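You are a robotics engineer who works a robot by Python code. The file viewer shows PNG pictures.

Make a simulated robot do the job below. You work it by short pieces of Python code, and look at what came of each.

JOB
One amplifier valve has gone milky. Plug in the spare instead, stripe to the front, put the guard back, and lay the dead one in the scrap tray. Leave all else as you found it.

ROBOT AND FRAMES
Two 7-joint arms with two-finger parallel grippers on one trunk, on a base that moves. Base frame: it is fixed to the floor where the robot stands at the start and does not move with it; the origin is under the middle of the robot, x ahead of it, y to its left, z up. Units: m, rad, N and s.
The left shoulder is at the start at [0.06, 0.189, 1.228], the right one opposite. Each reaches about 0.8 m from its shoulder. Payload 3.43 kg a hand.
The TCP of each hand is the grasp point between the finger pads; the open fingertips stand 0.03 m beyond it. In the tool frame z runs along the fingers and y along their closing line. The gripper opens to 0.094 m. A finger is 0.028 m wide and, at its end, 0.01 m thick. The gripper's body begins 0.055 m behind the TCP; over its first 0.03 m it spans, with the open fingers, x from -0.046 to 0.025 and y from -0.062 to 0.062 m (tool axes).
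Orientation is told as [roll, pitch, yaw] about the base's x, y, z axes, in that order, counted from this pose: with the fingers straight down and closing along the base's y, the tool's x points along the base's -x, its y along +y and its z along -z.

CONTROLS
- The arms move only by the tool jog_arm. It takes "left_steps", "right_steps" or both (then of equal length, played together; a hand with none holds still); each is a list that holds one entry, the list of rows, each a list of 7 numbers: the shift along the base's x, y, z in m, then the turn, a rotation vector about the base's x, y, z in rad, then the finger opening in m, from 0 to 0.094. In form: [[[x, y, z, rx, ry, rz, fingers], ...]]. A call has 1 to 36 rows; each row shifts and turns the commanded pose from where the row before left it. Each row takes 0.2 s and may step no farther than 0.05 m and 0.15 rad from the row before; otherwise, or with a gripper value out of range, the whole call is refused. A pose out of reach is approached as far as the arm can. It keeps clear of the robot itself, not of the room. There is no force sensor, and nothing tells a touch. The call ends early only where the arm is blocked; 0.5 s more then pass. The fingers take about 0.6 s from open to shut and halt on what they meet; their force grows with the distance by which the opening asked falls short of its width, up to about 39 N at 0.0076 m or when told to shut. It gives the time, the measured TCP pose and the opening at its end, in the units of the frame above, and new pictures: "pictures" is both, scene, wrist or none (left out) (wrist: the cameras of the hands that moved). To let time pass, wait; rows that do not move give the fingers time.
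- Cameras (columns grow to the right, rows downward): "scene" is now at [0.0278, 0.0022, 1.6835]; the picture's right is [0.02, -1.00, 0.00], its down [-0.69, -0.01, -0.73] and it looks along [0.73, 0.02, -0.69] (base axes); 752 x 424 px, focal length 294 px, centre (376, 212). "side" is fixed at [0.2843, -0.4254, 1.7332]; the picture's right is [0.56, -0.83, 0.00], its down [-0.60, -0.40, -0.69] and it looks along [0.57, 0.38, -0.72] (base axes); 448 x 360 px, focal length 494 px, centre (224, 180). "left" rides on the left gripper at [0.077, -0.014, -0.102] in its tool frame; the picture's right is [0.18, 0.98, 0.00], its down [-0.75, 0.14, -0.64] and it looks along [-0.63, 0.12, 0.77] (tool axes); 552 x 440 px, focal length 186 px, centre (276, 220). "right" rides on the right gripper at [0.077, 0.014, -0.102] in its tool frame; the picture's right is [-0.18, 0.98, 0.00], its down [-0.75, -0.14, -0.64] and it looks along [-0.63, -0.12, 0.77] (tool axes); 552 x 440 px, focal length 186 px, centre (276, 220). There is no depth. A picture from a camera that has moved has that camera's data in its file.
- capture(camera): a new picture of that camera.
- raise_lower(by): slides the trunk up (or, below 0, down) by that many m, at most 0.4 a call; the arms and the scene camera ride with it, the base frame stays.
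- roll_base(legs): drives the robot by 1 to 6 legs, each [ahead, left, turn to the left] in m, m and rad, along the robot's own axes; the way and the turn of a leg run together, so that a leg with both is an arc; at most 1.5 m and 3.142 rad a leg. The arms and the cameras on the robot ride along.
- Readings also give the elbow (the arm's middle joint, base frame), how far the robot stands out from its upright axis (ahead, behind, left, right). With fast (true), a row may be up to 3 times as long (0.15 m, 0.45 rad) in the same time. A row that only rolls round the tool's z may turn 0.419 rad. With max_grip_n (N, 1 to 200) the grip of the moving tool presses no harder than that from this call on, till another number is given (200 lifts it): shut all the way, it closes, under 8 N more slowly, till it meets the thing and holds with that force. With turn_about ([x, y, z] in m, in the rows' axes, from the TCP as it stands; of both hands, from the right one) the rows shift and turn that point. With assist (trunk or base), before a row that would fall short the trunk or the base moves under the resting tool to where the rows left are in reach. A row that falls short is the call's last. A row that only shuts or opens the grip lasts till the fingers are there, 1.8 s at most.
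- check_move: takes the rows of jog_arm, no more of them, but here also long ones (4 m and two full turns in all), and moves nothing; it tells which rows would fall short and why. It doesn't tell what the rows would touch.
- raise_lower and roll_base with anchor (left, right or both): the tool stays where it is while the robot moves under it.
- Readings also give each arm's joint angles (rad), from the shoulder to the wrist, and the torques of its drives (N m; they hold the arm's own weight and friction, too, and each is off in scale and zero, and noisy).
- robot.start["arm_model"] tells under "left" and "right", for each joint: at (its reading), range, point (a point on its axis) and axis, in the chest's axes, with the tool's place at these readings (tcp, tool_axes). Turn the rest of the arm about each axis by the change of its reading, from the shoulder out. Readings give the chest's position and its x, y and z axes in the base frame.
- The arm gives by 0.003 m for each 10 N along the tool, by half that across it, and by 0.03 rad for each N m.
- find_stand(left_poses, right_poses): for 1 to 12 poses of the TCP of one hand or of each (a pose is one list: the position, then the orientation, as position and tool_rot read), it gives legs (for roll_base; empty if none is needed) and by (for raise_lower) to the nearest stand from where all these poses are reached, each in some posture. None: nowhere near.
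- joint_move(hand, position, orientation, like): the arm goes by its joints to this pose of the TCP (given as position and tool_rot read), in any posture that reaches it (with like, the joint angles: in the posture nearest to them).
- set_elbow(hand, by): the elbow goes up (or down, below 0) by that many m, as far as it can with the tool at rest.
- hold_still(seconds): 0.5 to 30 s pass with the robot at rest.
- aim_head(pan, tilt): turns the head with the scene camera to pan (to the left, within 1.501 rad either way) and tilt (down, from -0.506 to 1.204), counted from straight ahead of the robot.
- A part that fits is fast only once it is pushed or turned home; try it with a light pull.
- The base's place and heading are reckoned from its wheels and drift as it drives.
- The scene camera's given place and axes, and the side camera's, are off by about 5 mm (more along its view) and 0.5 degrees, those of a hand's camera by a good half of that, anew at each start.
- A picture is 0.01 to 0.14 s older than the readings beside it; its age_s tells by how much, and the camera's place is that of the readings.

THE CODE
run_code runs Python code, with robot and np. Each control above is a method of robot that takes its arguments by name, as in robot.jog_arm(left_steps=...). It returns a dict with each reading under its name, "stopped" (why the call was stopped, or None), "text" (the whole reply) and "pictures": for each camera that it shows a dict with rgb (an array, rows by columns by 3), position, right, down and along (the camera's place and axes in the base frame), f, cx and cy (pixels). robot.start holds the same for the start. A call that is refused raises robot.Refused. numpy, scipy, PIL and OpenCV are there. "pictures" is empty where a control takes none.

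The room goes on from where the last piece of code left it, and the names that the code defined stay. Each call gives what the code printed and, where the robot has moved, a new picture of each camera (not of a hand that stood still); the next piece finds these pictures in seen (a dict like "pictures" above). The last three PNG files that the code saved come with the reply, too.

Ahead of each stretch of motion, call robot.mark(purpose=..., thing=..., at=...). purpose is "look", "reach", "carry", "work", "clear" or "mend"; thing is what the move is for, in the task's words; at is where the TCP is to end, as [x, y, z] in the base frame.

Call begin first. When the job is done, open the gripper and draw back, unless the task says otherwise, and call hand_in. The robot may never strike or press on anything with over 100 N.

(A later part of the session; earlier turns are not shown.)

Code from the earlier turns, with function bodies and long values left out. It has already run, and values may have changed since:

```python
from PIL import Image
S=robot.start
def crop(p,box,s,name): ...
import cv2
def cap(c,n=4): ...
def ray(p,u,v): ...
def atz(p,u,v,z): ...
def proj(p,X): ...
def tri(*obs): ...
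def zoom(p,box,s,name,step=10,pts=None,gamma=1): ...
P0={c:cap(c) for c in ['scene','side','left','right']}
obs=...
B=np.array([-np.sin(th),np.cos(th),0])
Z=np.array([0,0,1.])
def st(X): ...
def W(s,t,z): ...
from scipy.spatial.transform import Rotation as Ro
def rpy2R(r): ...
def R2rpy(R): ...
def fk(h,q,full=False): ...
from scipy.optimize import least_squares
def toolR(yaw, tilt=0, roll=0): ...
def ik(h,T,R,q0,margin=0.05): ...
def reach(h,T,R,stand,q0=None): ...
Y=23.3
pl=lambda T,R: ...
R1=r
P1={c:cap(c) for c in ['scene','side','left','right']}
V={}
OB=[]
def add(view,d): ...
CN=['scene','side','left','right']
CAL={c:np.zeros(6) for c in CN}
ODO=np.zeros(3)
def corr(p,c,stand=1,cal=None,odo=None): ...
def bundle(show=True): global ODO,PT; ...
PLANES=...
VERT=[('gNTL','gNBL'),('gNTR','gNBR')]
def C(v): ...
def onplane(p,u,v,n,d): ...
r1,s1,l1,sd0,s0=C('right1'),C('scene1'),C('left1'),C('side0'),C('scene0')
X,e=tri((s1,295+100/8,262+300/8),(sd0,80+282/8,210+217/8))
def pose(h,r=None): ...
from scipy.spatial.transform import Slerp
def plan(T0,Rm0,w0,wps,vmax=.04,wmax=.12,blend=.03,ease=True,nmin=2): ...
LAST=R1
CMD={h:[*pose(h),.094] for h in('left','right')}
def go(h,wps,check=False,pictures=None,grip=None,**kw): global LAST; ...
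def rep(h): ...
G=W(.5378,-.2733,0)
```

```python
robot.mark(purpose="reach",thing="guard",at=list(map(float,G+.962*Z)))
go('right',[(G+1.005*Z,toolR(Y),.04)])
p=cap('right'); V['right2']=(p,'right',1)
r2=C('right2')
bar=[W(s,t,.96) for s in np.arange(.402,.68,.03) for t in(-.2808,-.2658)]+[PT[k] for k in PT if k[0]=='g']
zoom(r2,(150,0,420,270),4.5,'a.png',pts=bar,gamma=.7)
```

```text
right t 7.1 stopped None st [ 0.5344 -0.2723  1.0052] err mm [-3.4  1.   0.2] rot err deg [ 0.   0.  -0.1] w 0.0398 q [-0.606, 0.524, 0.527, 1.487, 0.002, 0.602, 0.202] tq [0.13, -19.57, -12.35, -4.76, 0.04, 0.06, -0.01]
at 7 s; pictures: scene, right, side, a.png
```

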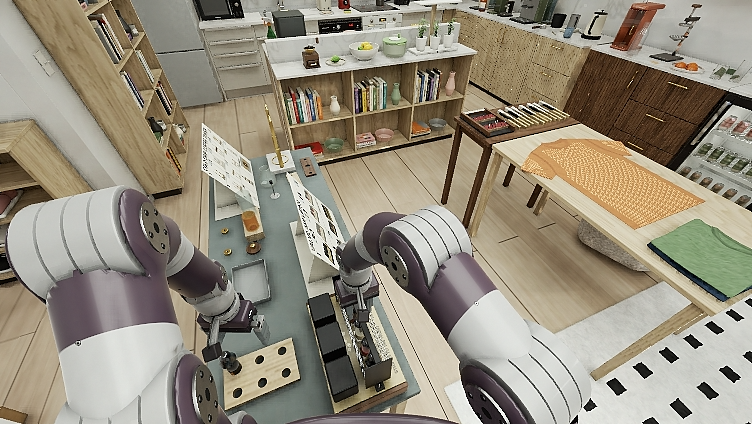

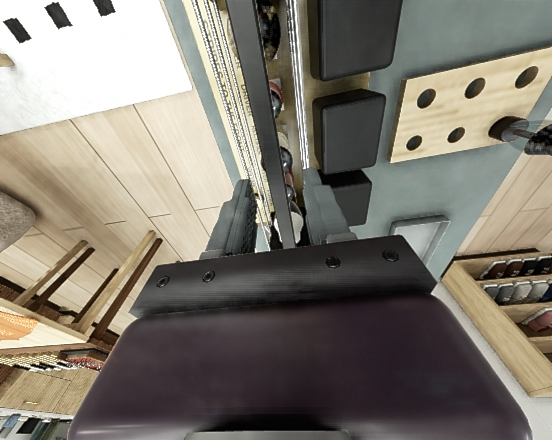

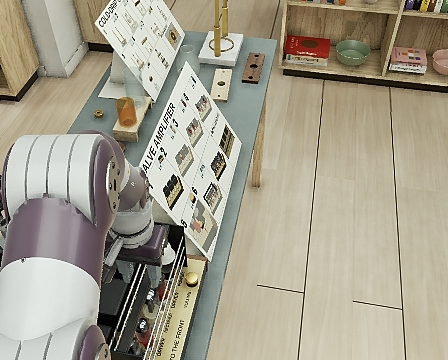

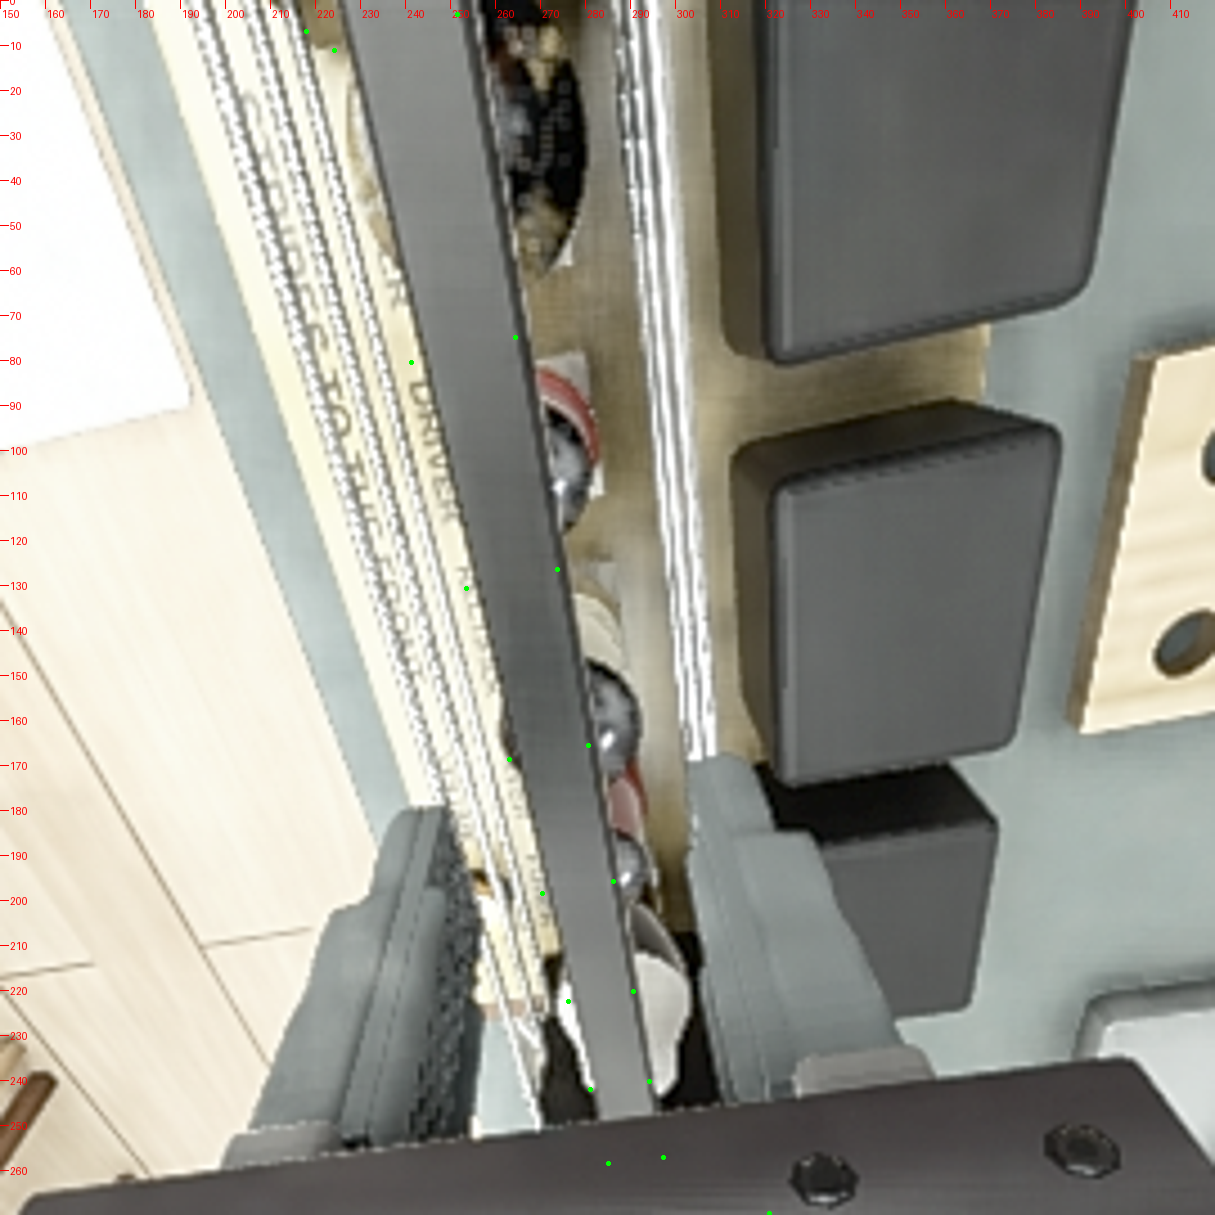

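```python
R2=LAST
def toolpts(h,pts,r=None):
    T,Rm=pose(h,r); return np.array(pts)@Rm.T+T
def tips(w): return [[x,s*w/2,z] for s in(-1,1) for x,z in[(.014,.03),(-.014,.03),(.014,0)]]
zoom(r2,(225,155,335,255),10,'a.png',pts=toolpts('right',tips(.0398)),gamma=.7)
zoom(C('right1'),(190,150,370,255),7,'b.png',pts=toolpts('right',tips(.094),R1),gamma=.7)
g=cv2.cvtColor(r2['rgb'],cv2.COLOR_RGB2GRAY)
for v in (30,60,90,140,175): print(v,g[v,225+int(v*.2):265+int(v*.15)].tolist(),225+int(v*.2))
print(R2['text'])
```

```text
30 [162, 58, 76, 119, 113, 112, 112, 110, 109, 107, 107, 106, 105, 105, 105, 106, 106, 105, 105, 104, 105, 105, 105, 103, 104, 107, 53, 36, 44, 119, 84, 75, 54, 46, 24, 8, 11, 9] 231
60 [224, 234, 87, 77, 114, 105, 107, 107, 104, 100, 99, 100, 101, 99, 99, 99, 98, 98, 99, 98, 97, 98, 94, 93, 95, 57, 38, 37, 97, 80, 76, 81, 64, 66, 61, 84, 85] 237
90 [176, 152, 224, 89, 79, 104, 97, 96, 91, 87, 85, 83, 83, 82, 82, 81, 80, 80, 80, 79, 80, 80, 77, 78, 60, 34, 44, 119, 44, 56, 91, 147, 139, 105, 76] 243
140 [241, 237, 218, 242, 246, 89, 78, 71, 69, 69, 63, 60, 60, 60, 58, 59, 60, 59, 60, 60, 63, 64, 68, 45, 32, 82, 182, 175, 174, 178, 187, 192, 163] 253
175 [126, 247, 244, 214, 207, 198, 77, 68, 72, 75, 74, 74, 77, 77, 76, 79, 77, 77, 76, 78, 78, 78, 45, 45, 121, 80, 78, 85, 93, 112, 118] 260
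time: 7.1
left_position: [0.5082, 0.2208, 1.0381]
left_tool_rot: [0.0, 0.001, 0.003]
left_width: 0.094
left_joint angles: [0.438, 0.157, 0.527, 2.096, 0.0, 0.361, -0.438]
left_joint torques: [-0.18, -8.24, -8.56, -1.63, -0.18, 0.1, 0.22]
left_elbow: [0.3895, 0.1627, 1.486]
right_position: [0.5985, -0.0387, 1.0052]
right_tool_rot: [0.0, 0.0, 0.405]
right_width: 0.0398
right_joint angles: [-0.606, 0.524, 0.527, 1.487, 0.002, 0.602, 0.202]
right_joint torques: [0.13, -19.57, -12.35, -4.76, 0.04, 0.06, -0.01]
right_elbow: [0.448, -0.144, 1.4129]
right joints allow a turn about the tool's z of: [2.793, -3.142]
trunk travel left (down, up): [-0.8, 0.19]
robot x, y, heading: [0.1973, -0.0919, 0.005]
stands out: [0.459, 0.26, 0.371, 0.279]
chest position: [0.1967, -0.0871, 1.2281]
chest axes: [[1.0, 0.0031, -0.0013], [-0.0031, 1.0, -0.0011], [0.0013, 0.0011, 1.0]]
head pan, tilt: [0.021, 0.756]
at 7 s; pictures: a.png, b.png
```

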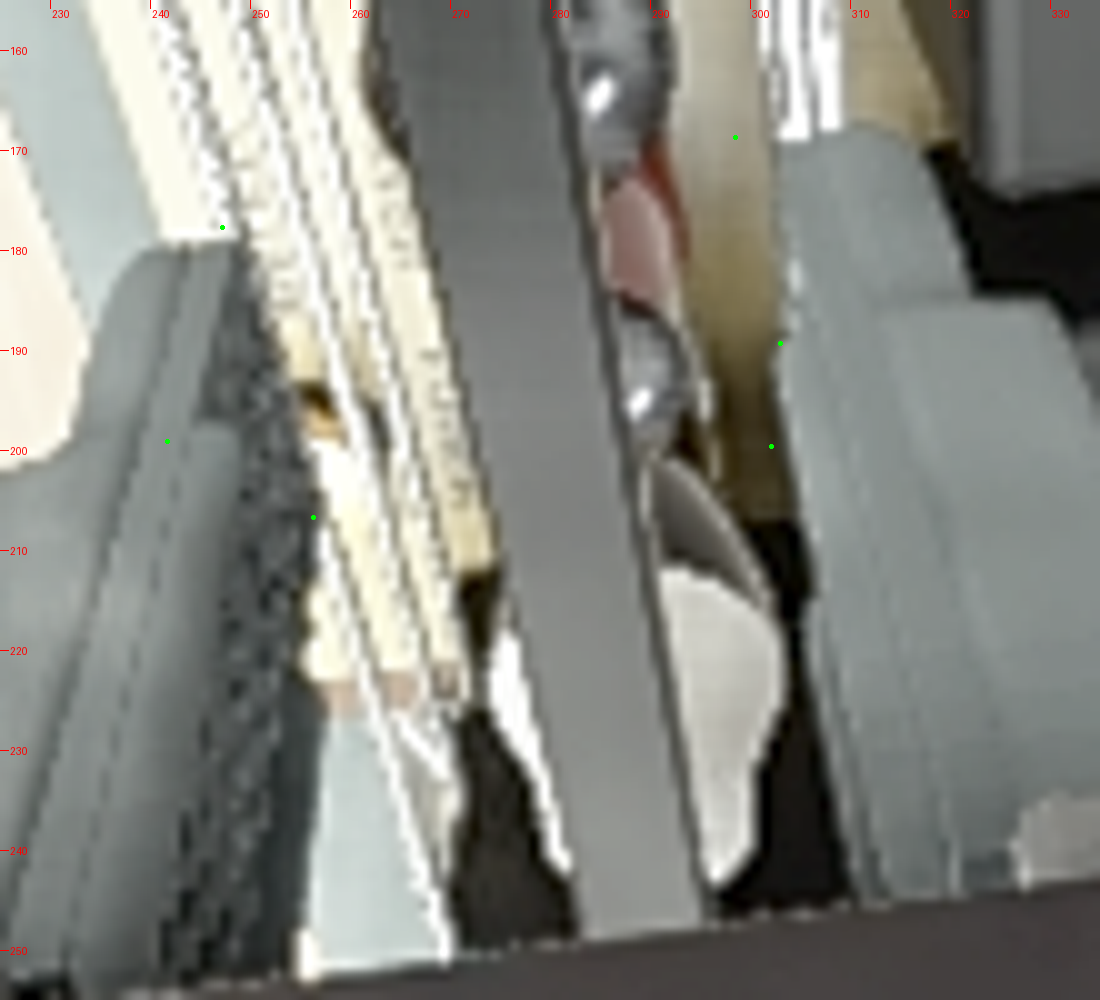

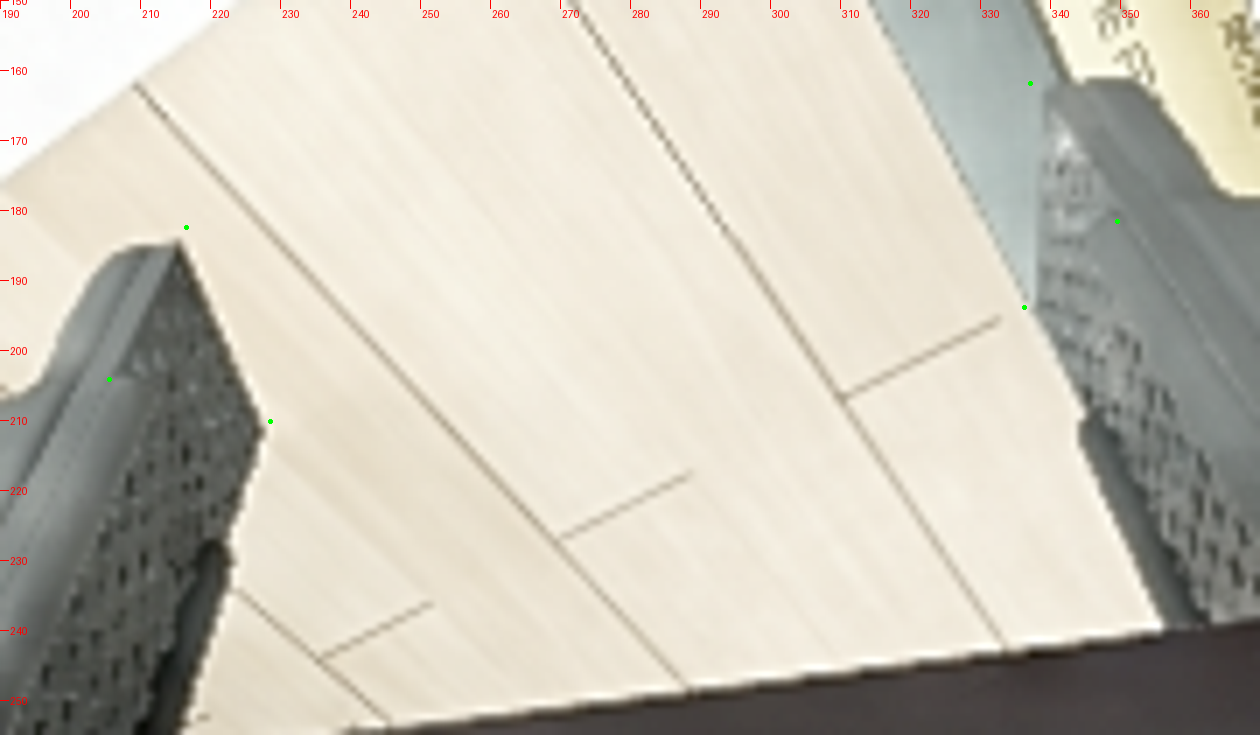

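```python
q=robot.capture(camera='right'); print(q.keys()); print(q['text'])
p=q['pictures']['right']; print(p['position'],r2['position'],V['right2'][0]['position'])
T,Rm=pose('right',R2); print(Rm.T@(p['position']-T), Rm.T@p['along'],Rm.T@p['right'])
T,Rm=pose('right',R1); p=P1['right'];print(Rm.T@(p['position']-T), Rm.T@p['along'],Rm.T@p['right'])
for h in('left','right'):
    T,Rm=pose(h,S); p=S['pictures'][h];print(h,Rm.T@(p['position']-T), Rm.T@p['along'],Rm.T@p['right'])
```

```text
dict_keys(['stopped', 'text', 'taken', 'pictures'])
taken
[ 0.522  -0.0555  1.1057] [ 0.52338469 -0.05529413  1.10665813] [ 0.522  -0.0555  1.1057]
[ 0.07693085  0.01470151 -0.1005    ] [-0.62862985 -0.11858521  0.7687    ] [-1.85287804e-01  9.82690429e-01  1.00000000e-04]
[ 0.07769071  0.01287574 -0.10175775] [-0.63101853 -0.11596264  0.76695584] [-1.80985448e-01  9.83519754e-01 -2.45488892e-04]
left [ 0.07741461 -0.01422274 -0.10005964] [-0.63235092  0.11750364  0.76565472] [1.83318241e-01 9.83083750e-01 5.49719233e-04]
right [ 0.07619846  0.01490123 -0.09940185] [-0.63239936 -0.11696875  0.76574172] [-0.18420097  0.98289813 -0.0019184 ]
at 7 s; pictures: none, as the robot has not moved
```

```python
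def mountR(h):
    sg=1 if h=='left' else -1
    al=np.array([-.6305,.1183*sg,.7671]);al/=np.linalg.norm(al); ri=np.array([.1844*sg,.9828,0]); ri-=al*(ri@al); ri/=np.linalg.norm(ri)
    return np.stack([ri,np.cross(al,ri),al],1)
MP={'left':np.array([.077,-.014,-.102]),'right':np.array([.077,.014,-.102])}
def toolfromcam(h,p):
    M=np.stack([p['right'],p['down'],p['along']],1); u,_,vt=np.linalg.svd(M); M=u@vt
    Rm=M@mountR(h).T; return p['position']-Rm@MP[h],Rm
def toolcam(h,p=None,cal=None):
    M=mountR(h); q=dict(position=MP[h],right=M[:,0],down=M[:,1],along=M[:,2],f=185.9,cx=276.,cy=220.,rgb=None if p is None else p['rgb'])
    return corr(q,h,1,cal)
for v,rr in(('right0',S),('right1',R1),('right2',R2),('left0',S),('left1',R1)):
    h=V[v][1];T,Rm=toolfromcam(h,V[v][0]);print(v,T.round(4),R2rpy(Rm).round(4),rr[h+'_position'],rr[h+'_tool_rot'])
print('commanded shift',(CMD['right'][0]-pose('right',R1)[0]).round(4))
tc=toolcam('right')
for nm,uv in [('94 L near',(215.4,184)),('94 R near',(339.3,162.3)),('94 L far',(228,211.6)),('94 R far',(337.5,194.5)),('40 L near',(248.7,179)),('40 R near',(302.6,168.8)),('40 L far',(257.2,207.5))]:
    print(nm,onplane(tc,*uv,Z,.03).round(4))
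for v,a,b in[(30.5,231.9,259.2),(60.5,239.1,264.8),(90.5,246.1,269.8),(140.5,258.1,278.6),(175.5,266,284),(230,278.2,292.3)]:
    print(v,onplane(tc,a,v,Z,.045).round(4),onplane(tc,b,v,Z,.045).round(4),st(atz(r2,a,v,.96)),st(atz(r2,b,v,.96)))
```

```text
right0 [ 0.3202 -0.1434  1.0658] [-0.0005  0.0006  0.0002] [0.3192, -0.1445, 1.0682] [-0.002, 0.003, 0.0]
right1 [ 0.5154 -0.2315  1.0676] [-0.0008  0.0018  0.0045] [0.516, -0.2307, 1.0678] [-0.001, 0.002, 0.001]
right2 [ 0.5981 -0.0382  1.0035] [3.000e-04 2.300e-03 4.041e-01] [0.5985, -0.0387, 1.0052] [0.0, 0.0, 0.405]
left0 [0.507  0.2151 1.0384] [ 0.0009 -0.0003 -0.0001] [0.5072, 0.2154, 1.0402] [0.001, 0.002, 0.001]
left1 [0.5087 0.2186 1.0389] [-0.0015  0.0026  0.0027] [0.5085, 0.2202, 1.0372] [0.001, 0.003, 0.003]
commanded shift [ 0.086   0.1924 -0.0628]
94 L near [ 0.0123 -0.0477  0.03  ]
94 R near [0.0126 0.0494 0.03  ]
94 L far [-0.016  -0.0474  0.03  ]
94 R far [-0.0157  0.0488  0.03  ]
40 L near [ 0.0117 -0.0202  0.03  ]
40 R near [0.0124 0.0223 0.03  ]
40 L far [-0.0164 -0.0205  0.03  ]
30.5 [ 0.0946 -0.0081  0.045 ] [0.0918 0.007  0.045 ] [ 0.4396 -0.2792  0.96  ] [ 0.4424 -0.2643  0.96  ]
60.5 [ 0.0816 -0.008   0.045 ] [0.0788 0.0072 0.045 ] [ 0.4525 -0.2792  0.96  ] [ 0.4554 -0.2641  0.96  ]
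90.5 [ 0.0665 -0.0081  0.045 ] [0.0636 0.0072 0.045 ] [ 0.4675 -0.2794  0.96  ] [ 0.4704 -0.2642  0.96  ]
140.5 [ 0.0344 -0.0081  0.045 ] [0.0316 0.0073 0.045 ] [ 0.4993 -0.2794  0.96  ] [ 0.5021 -0.2641  0.96  ]
175.5 [ 0.005  -0.0084  0.045 ] [0.0021 0.0069 0.045 ] [ 0.5284 -0.2798  0.96  ] [ 0.5313 -0.2647  0.96  ]
230 [-0.0603 -0.0094  0.045 ] [-0.063   0.0057  0.045 ] [ 0.5928 -0.2809  0.96  ] [ 0.5956 -0.266   0.96  ]
at 7 s; pictures: none, as the robot has not moved
```

```python
Tg=CMD['right'][0]+W(.003,-.0016,-.040)
go('right',[(Tg,toolR(Y),.032)],vmax=.025)
pre=cap('right'); 
def gripto(h,w,grip=None,n=1):
    global LAST
    a={h+'_steps':[[[0,0,0,0,0,0,float(w)]]*n]}
    if grip: a['max_grip_n']=grip
    LAST=robot.jog_arm(**a); CMD[h][2]=w; rep(h)
gripto('right',0.0)
post=cap('right')
for p in(pre,post): T,Rm=toolfromcam('right',p);print(st(T),R2rpy(Rm).round(4))
Image.fromarray(np.hstack([cv2.resize(p['rgb'][0:270,170:400],None,fx=3,fy=3,interpolation=cv2.INTER_CUBIC) for p in(pre,post)])).save('a.png')
```

```text
right t 8.5 stopped None st [ 0.5383 -0.2747  0.9678] err mm [-2.5  0.2  2.8] rot err deg [-0.17  0.24  0.42] w 0.0318 q [-0.597, 0.618, 0.55, 1.435, 0.002, 0.541, 0.185] tq [0.05, -20.78, -12.22, -4.49, 0.01, 0.01, 0.0]
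right t 9.1 stopped None st [ 0.5367 -0.2738  0.9677] err mm [-4.1  1.1  2.7] rot err deg [-0.14 -0.25 -0.04] w 0.016 q [-0.599, 0.614, 0.553, 1.438, -0.007, 0.532, 0.201] tq [0.17, -18.32, -11.79, -4.37, -0.12, 0.16, 0.01]
[ 0.5386 -0.2739  0.9654] [-4.000e-04  2.700e-03  4.127e-01]
[ 0.5381 -0.2742  0.9663] [-0.0049 -0.0016  0.4068]
at 9 s; pictures: scene, right, side, a.png
```

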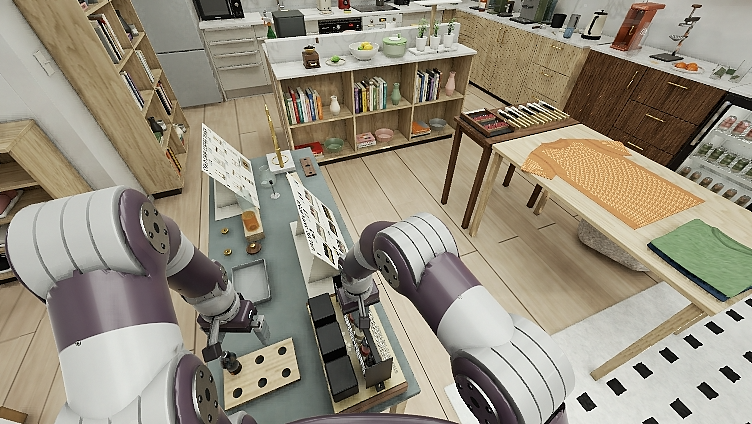

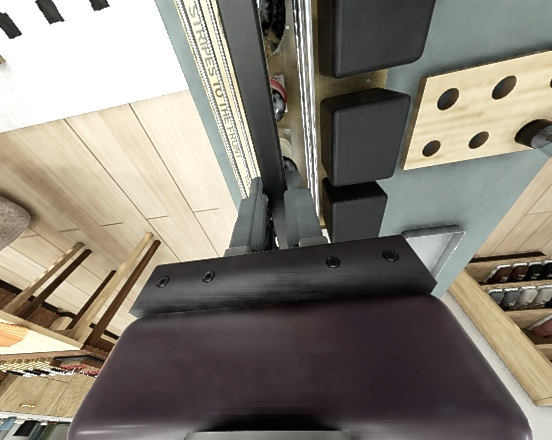

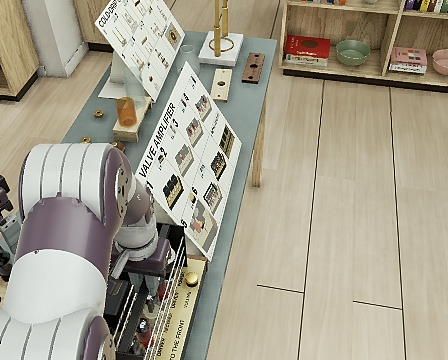

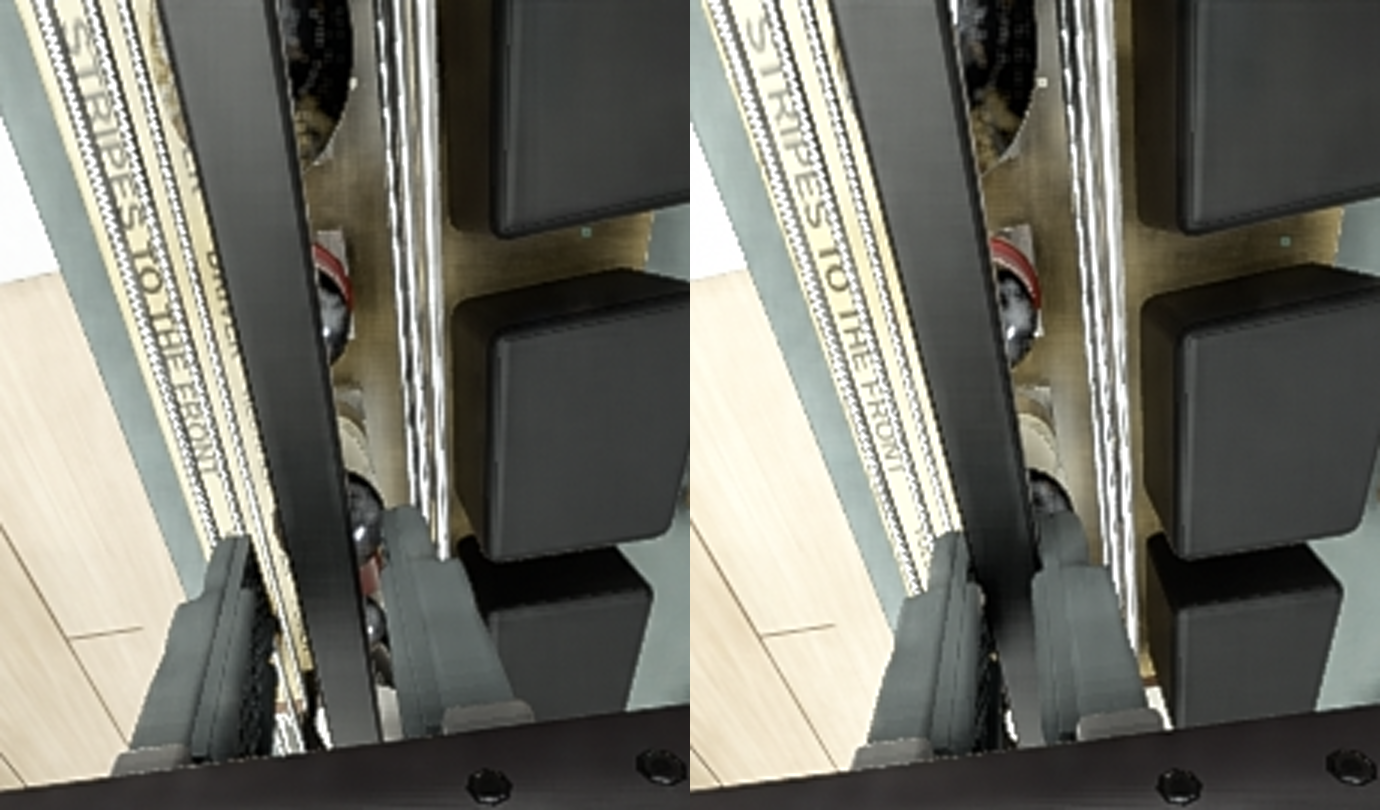

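```python
RG=LAST; Gpre,Gpost=pre,post
sG=cap('scene'); dG=cap('side')
def side_by(ps,box,s,name,gamma=.7):
    Image.fromarray(np.hstack([cv2.resize((255*(p['rgb'][box[1]:box[3],box[0]:box[2]]/255.)**gamma).astype(np.uint8),None,fx=s,fy=s,interpolation=cv2.INTER_CUBIC) for p in ps])).save(name)
side_by([P1['scene'],sG],(350,345,410,405),11,'a.png')
side_by([P0['side'],dG],(140,215,215,360),7,'b.png')
def edges(p,v,u0,u1):
    g=p['rgb'][v-1:v+2,u0:u1].astype(float).mean((0,2)); return g.round().astype(int).tolist()
tc=toolcam('right')
for p in(pre,post):
    for v,u0 in((10,215),(80,232),(150,250)): print(v,u0,edges(p,v,u0,u0+52))
```

```text
10 215 [75, 196, 225, 222, 199, 143, 138, 196, 172, 73, 47, 84, 116, 114, 114, 114, 112, 111, 111, 112, 112, 112, 111, 110, 112, 112, 112, 111, 111, 112, 111, 111, 111, 110, 110, 110, 111, 111, 110, 109, 108, 107, 107, 110, 60, 37, 29, 32, 91, 87, 75, 69]
80 232 [177, 111, 208, 205, 201, 201, 206, 216, 169, 57, 60, 95, 91, 89, 87, 84, 83, 83, 82, 82, 83, 82, 82, 81, 81, 80, 80, 80, 78, 78, 76, 75, 75, 74, 73, 73, 72, 73, 42, 31, 23, 57, 76, 68, 96, 111, 114, 110, 123, 119, 125, 120]
150 250 [163, 152, 230, 226, 225, 214, 224, 115, 43, 71, 64, 62, 59, 52, 48, 47, 49, 50, 50, 49, 50, 51, 50, 51, 49, 49, 48, 48, 51, 56, 60, 39, 32, 52, 150, 155, 152, 155, 160, 166, 158, 149, 142, 145, 149, 150, 149, 146, 140, 139, 130, 122]
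10 215 [245, 247, 217, 80, 50, 93, 122, 120, 116, 114, 112, 112, 112, 113, 114, 114, 113, 114, 112, 112, 112, 111, 112, 111, 113, 113, 112, 112, 113, 112, 112, 111, 111, 110, 109, 109, 110, 114, 71, 45, 40, 29, 57, 111, 109, 85, 70, 70, 84, 91, 68, 53]
80 232 [190, 226, 227, 232, 86, 45, 97, 101, 97, 95, 94, 91, 91, 91, 90, 90, 90, 89, 89, 88, 88, 88, 88, 87, 87, 86, 85, 83, 82, 81, 79, 80, 80, 64, 38, 29, 34, 102, 98, 84, 88, 93, 95, 88, 87, 101, 99, 104, 122, 120, 125, 126]
150 250 [148, 241, 248, 247, 96, 47, 77, 72, 69, 63, 55, 55, 53, 52, 52, 53, 53, 53, 52, 51, 52, 52, 53, 54, 54, 62, 68, 67, 44, 33, 48, 126, 156, 153, 156, 158, 161, 167, 173, 181, 174, 164, 148, 161, 164, 159, 160, 156, 150, 145, 137, 132]
at 9 s; pictures: a.png, b.png
```

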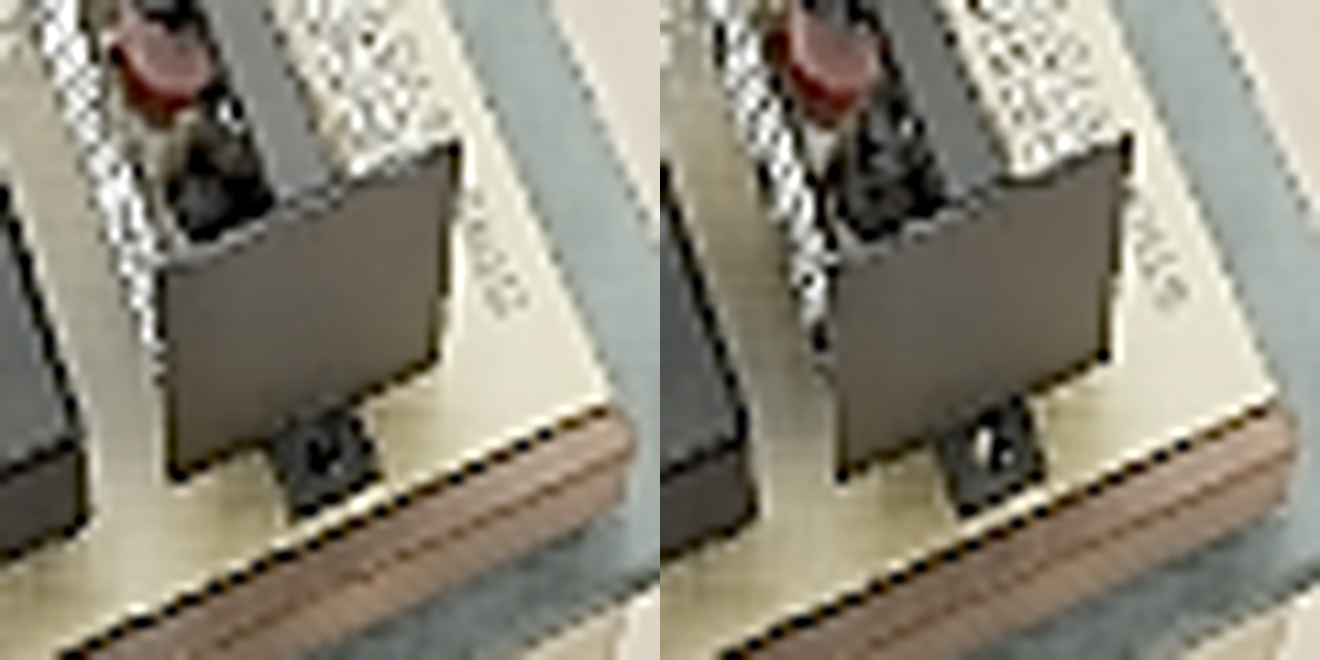

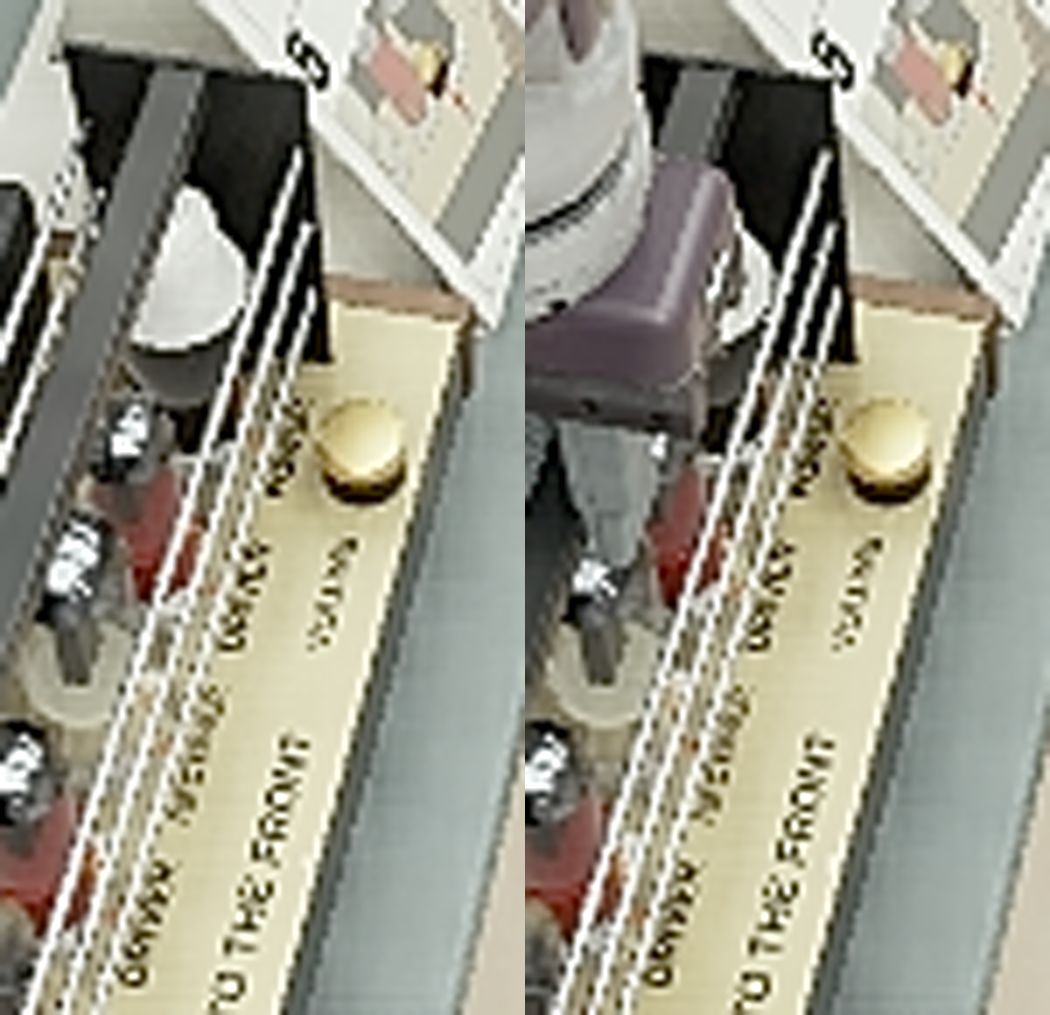

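```python
Tgrip=CMD['right'][0].copy()
robot.mark(purpose="carry",thing="guard",at=list(map(float,W(.50,-.50,1.08))))
Tup=Tgrip+W(0,.001,.115)
go('right',[(Tgrip+W(0,.001,.03),toolR(Y),0)],vmax=.015)
p=cap('right'); s_=cap('scene')
side_by([Gpost,p],(170,0,400,270),3,'a.png',1)
side_by([sG,s_],(350,335,410,405),10,'b.png')
```

```text
right t 10.3 stopped None st [ 0.5384 -0.2736  0.9964] err mm [-2.4  0.3  1.4] rot err deg [-0.16 -0.2   0.19] w 0.0 q [-0.6, 0.555, 0.529, 1.463, -0.007, 0.593, 0.199] tq [0.06, -18.91, -12.68, -5.19, -0.01, 0.18, -0.01]
at 10 s; pictures: scene, right, side, a.png, b.png
```

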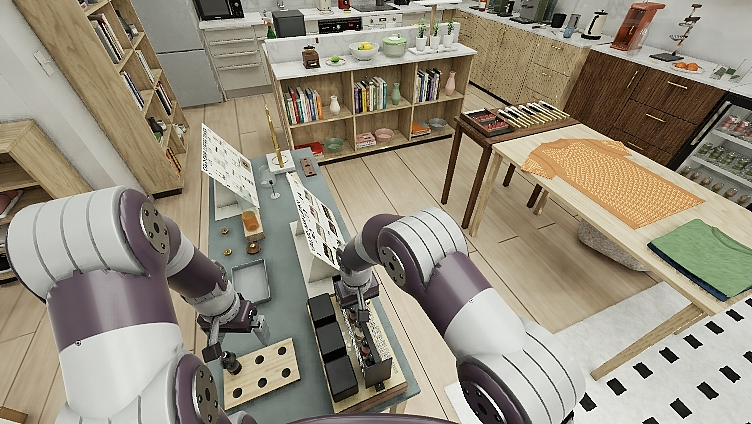

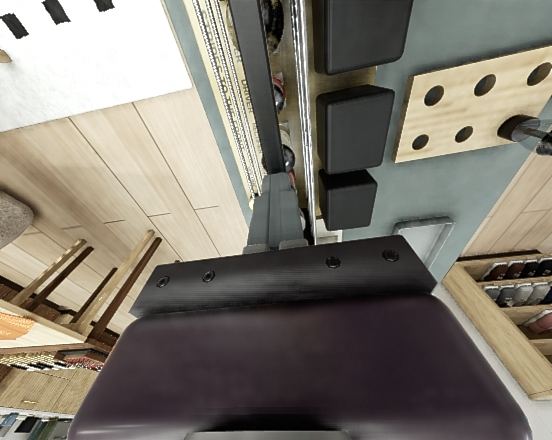

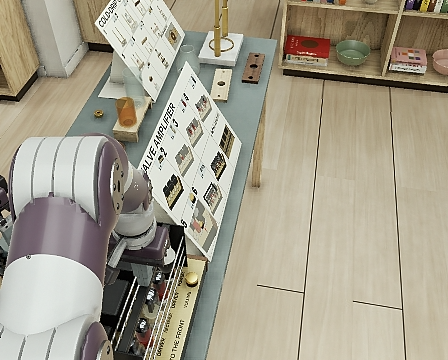

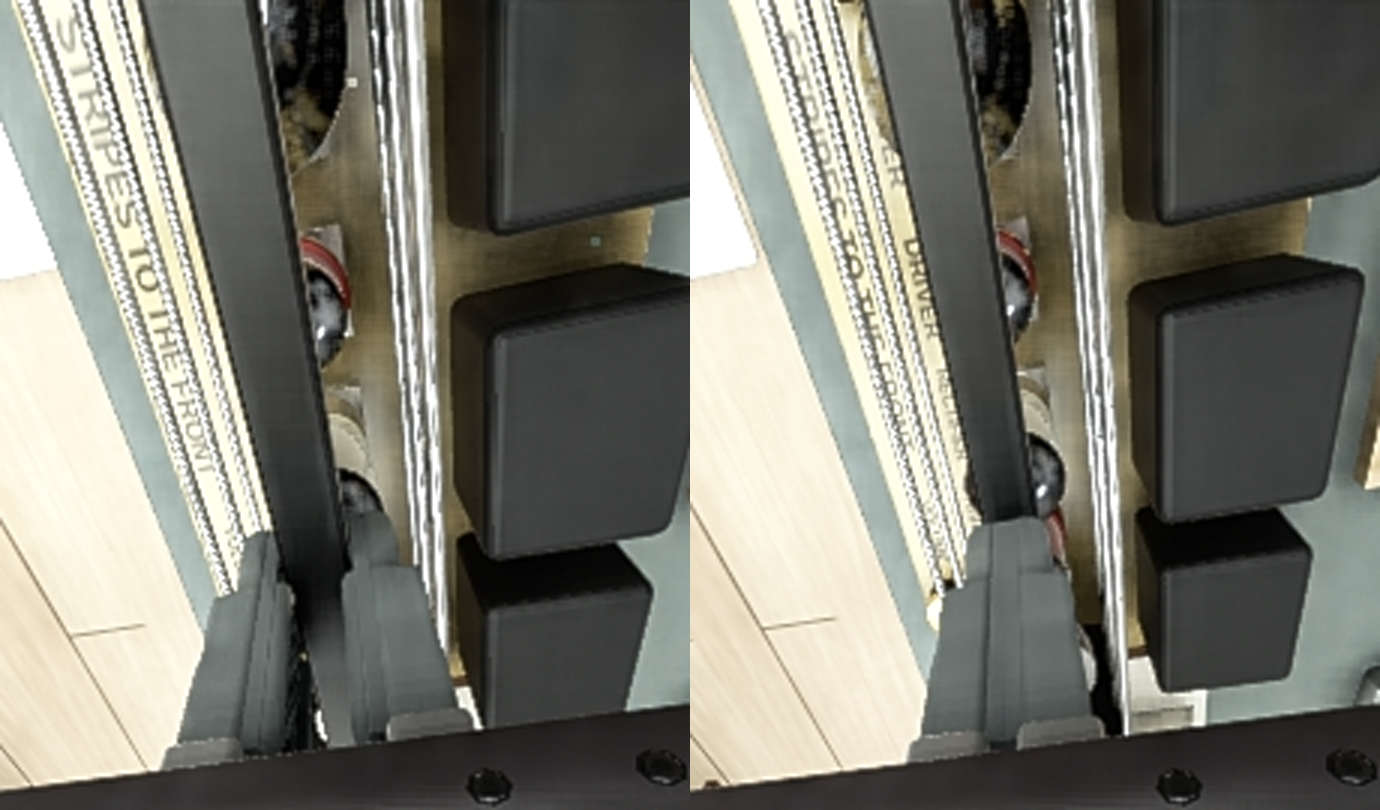

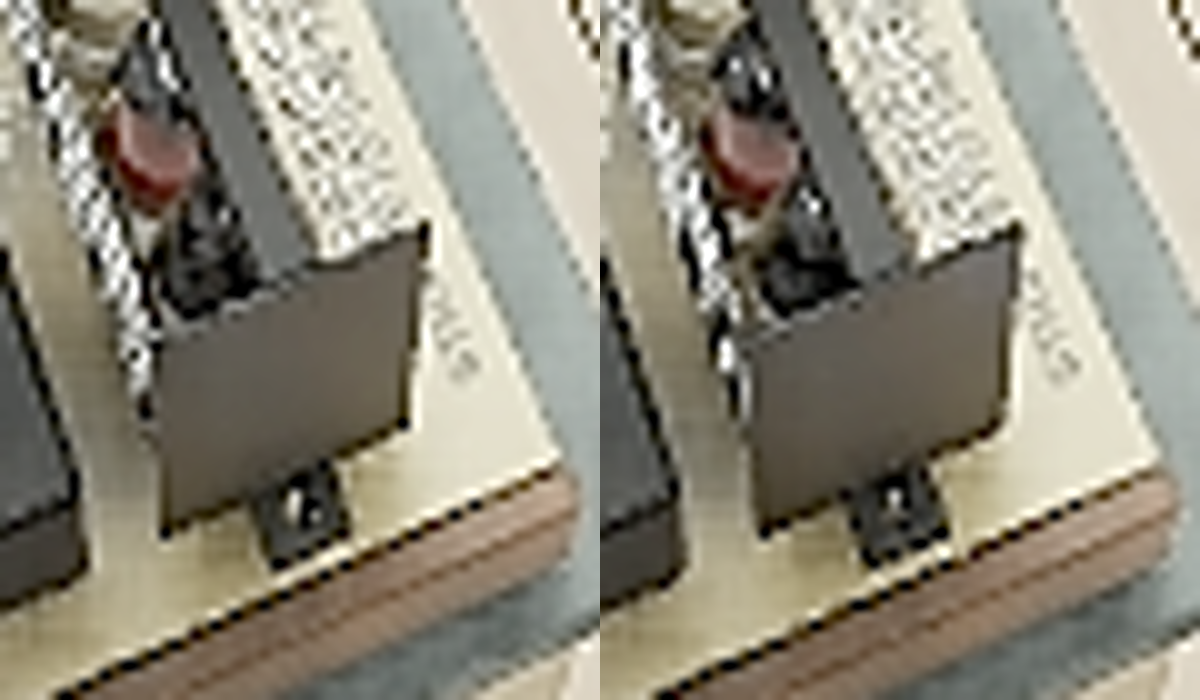

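```python
Gslip=p; RS=LAST
def baredges(p,vs,guess):
    g=p['rgb'].astype(float).mean(2); out=[]
    for v in vs:
        res=[]
        for k,(ua,ub) in enumerate(guess):   # dark rim lines: position at v=10 and v=150
            u=int(round(ua+(ub-ua)*(v-10)/140)); seg=g[v,u-3:u+4]; i=int(np.argmin(seg[1:-1]))+1
            a,b,c=seg[i-1:i+2]; res.append(u-3+i+.5+.5*(a-c)/max(a-2*b+c,1e-3))
        out.append(res)
    out=np.array(out); return [np.polyfit(vs+.5,out[:,k],1) for k in(0,1)]
vs=np.arange(5,160)
E={}
for nm,pp,gs in[('r2',V['right2'][0],[(227.5,260),(255,279)]),('pre',Gpre,[(225,258),(260.5,282)]),('post',Gpost,[(219,255),(255.5,279)]),('slip',Gslip,[(231,259),(260,281)])]:
    E[nm]=baredges(pp,vs,gs); T,_=toolfromcam('right',pp)
    print(nm,st(T),[(np.polyval(E[nm][0],v).round(1),np.polyval(E[nm][1],v).round(1),(np.polyval(E[nm][1],v)-np.polyval(E[nm][0],v)).round(2)) for v in(10,80,150)])
zoom(Gslip,(190,0,330,200),6,'a.png',gamma=.6)
zoom(P1['right'],(340,50,385,100),20,'b.png',gamma=.5)
L2=cap('left'); zoom(L2,(0,10,200,260),5,'c.png',gamma=.6)
```

```text
r2 [ 0.5342 -0.2716  1.0035] [(np.float64(176.6), np.float64(255.2), np.float64(78.55)), (np.float64(292.9), np.float64(267.3), np.float64(-25.63)), (np.float64(409.1), np.float64(279.3), np.float64(-129.8))]
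pre [ 0.5386 -0.2739  0.9654] [(np.float64(225.1), np.float64(261.7), np.float64(36.57)), (np.float64(241.9), np.float64(272.0), np.float64(30.12)), (np.float64(258.6), np.float64(282.3), np.float64(23.68))]
post [ 0.5381 -0.2742  0.9663] [(np.float64(127.7), np.float64(256.0), np.float64(128.35)), (np.float64(289.2), np.float64(267.7), np.float64(-21.5)), (np.float64(450.8), np.float64(279.5), np.float64(-171.34))]
slip [ 0.5404 -0.2737  0.9943] [(np.float64(-4085.2), np.float64(259.9), np.float64(4345.12)), (np.float64(3669.6), np.float64(270.7), np.float64(-3398.84)), (np.float64(11424.3), np.float64(281.5), np.float64(-11142.81))]
at 10 s; pictures: a.png, b.png, c.png
```

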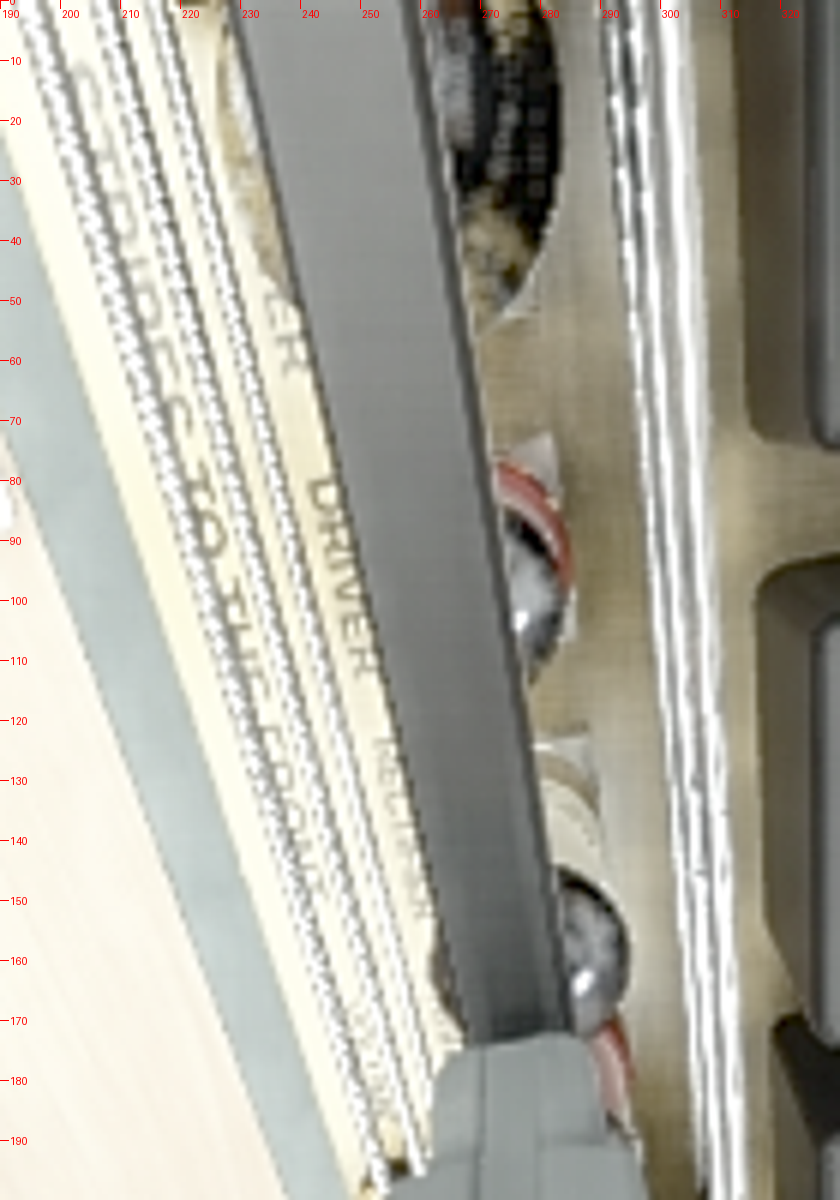

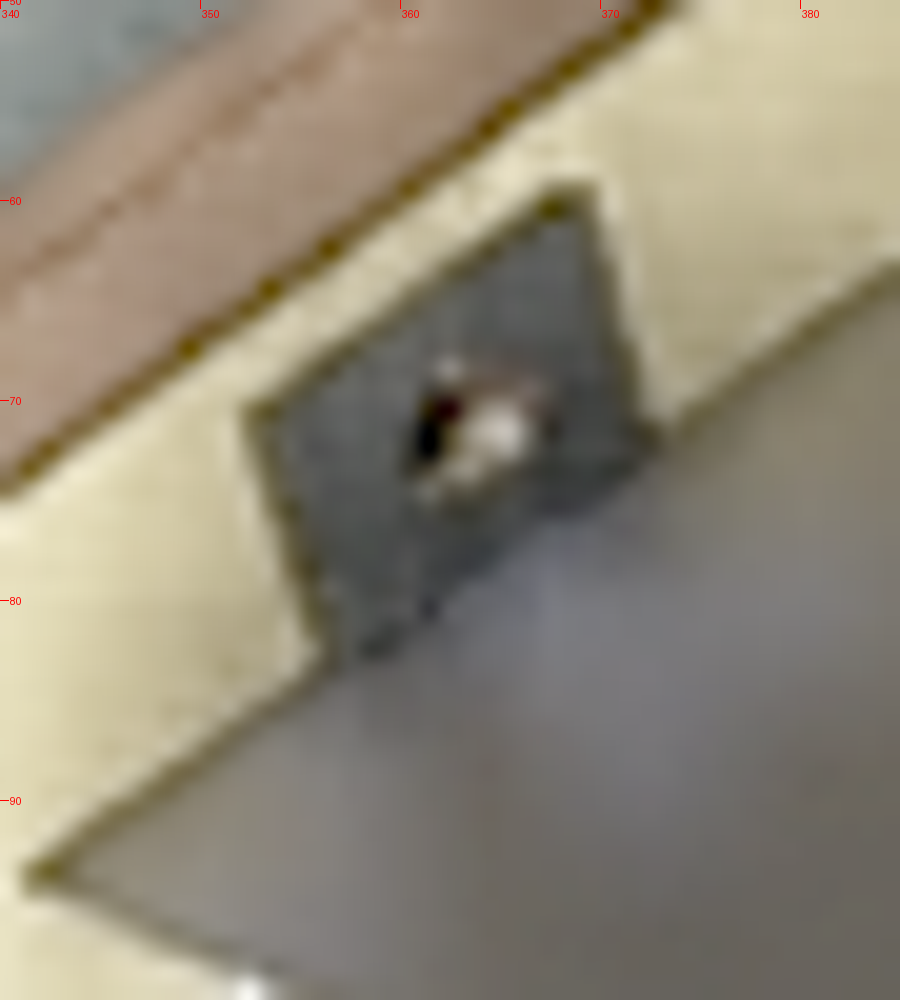

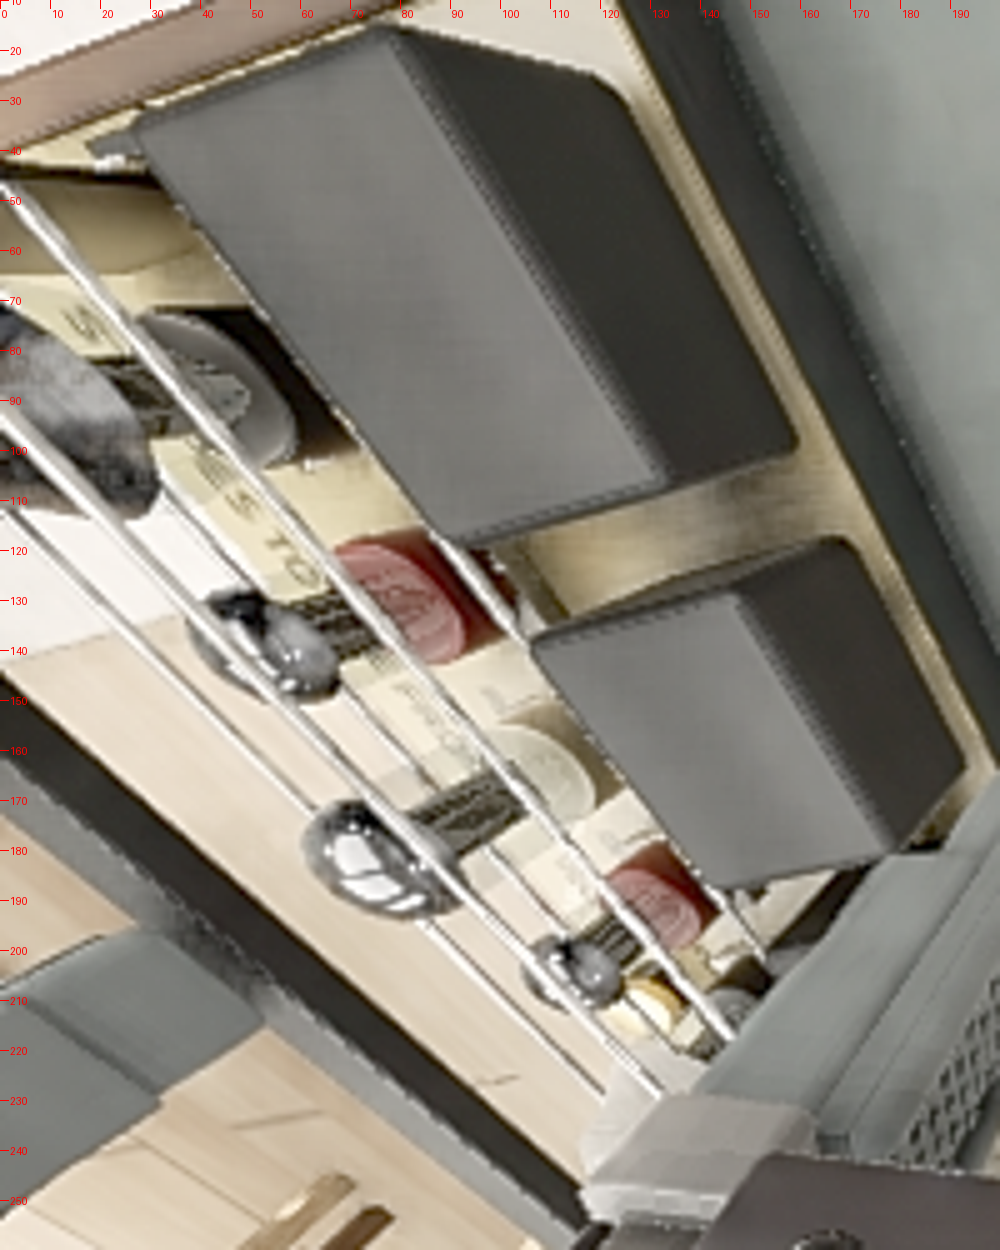

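```python
def leftedge(p,ua,ub,vs):
    g=p['rgb'].astype(float).mean(2); o=[]
    for v in vs:
        u=int(round(ua+(ub-ua)*(v-10)/140)); seg=g[v,u-4:u+4]; d=np.diff(seg); i=int(np.argmin(d[1:-1]))+1
        a,b,c=d[i-1:i+2]; o.append(u-4+i+1+np.clip(.5*(a-c)/max(a-2*b+c,1e-3),-.5,.5))
    o=np.array(o); m=np.ones(len(o),bool)
    for _ in range(3): f=np.polyfit(vs[m]+.5,o[m],1); m=np.abs(np.polyval(f,vs+.5)-o)<.8
    return f
for nm,pp,g0,h in[('r2',V['right2'][0],(227,260),.0435),('pre',Gpre,(224,257.5),.0054),('post',Gpost,(218,254),.0063),('slip',Gslip,(229.5,262),.035)]:
    fl=leftedge(pp,*g0,vs); fr=E[nm][1]+[0,.6]
    o=[]
    for v in(10,80,150):
        a=onplane(tc,np.polyval(fl,v),v,Z,h);b=onplane(tc,np.polyval(fr,v),v,Z,h)
        o.append((round(float(a[0]),3),round(float((a[1]+b[1])*500),2),round(float((b[1]-a[1])*1000),2)))
    print(nm,o)
l2=corr(L2,'left')
print('bar side seen from left: top',st(onplane(l2,20,170,B,-.2655)),'bottom',st(onplane(l2,20,161,B,-.2655)))
print('fingertip',st(onplane(l2,52.7,215.5,B,-.2635)),st(onplane(l2,27,196,B,-.2635)))
```

```text
r2 [(0.102, -0.36, 14.93), (0.072, -0.38, 15.01), (0.028, -0.4, 15.12)]
pre [(0.095, 3.94, 14.72), (0.073, 3.66, 14.66), (0.04, 3.26, 14.58)]
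post [(0.096, 1.57, 15.0), (0.074, 1.53, 14.95), (0.04, 1.47, 14.88)]
slip [(0.1, 2.31, 15.0), (0.072, 2.07, 14.93), (0.03, 1.72, 14.84)]
bar side seen from left: top [ 0.502  -0.2655  0.9537] bottom [ 0.4949 -0.2655  0.9465]
fingertip [ 0.5522 -0.2635  0.9703] [ 0.5245 -0.2635  0.971 ]
at 10 s; pictures: none, as the robot has not moved
```

```python
pts=[W(s,-.2655,z) for s in np.arange(.48,.62,.01) for z in(.96,.948)]
zoom(l2,(0,130,130,270),8,'a.png',gamma=.6,pts=pts)
zoom(l2,(0,130,130,270),8,'b.png',gamma=.6,pts=toolpts('right',[[x,y,.03] for x in(-.014,.014) for y in(0,.01)],RS))
```

```text
at 10 s; pictures: a.png, b.png
```

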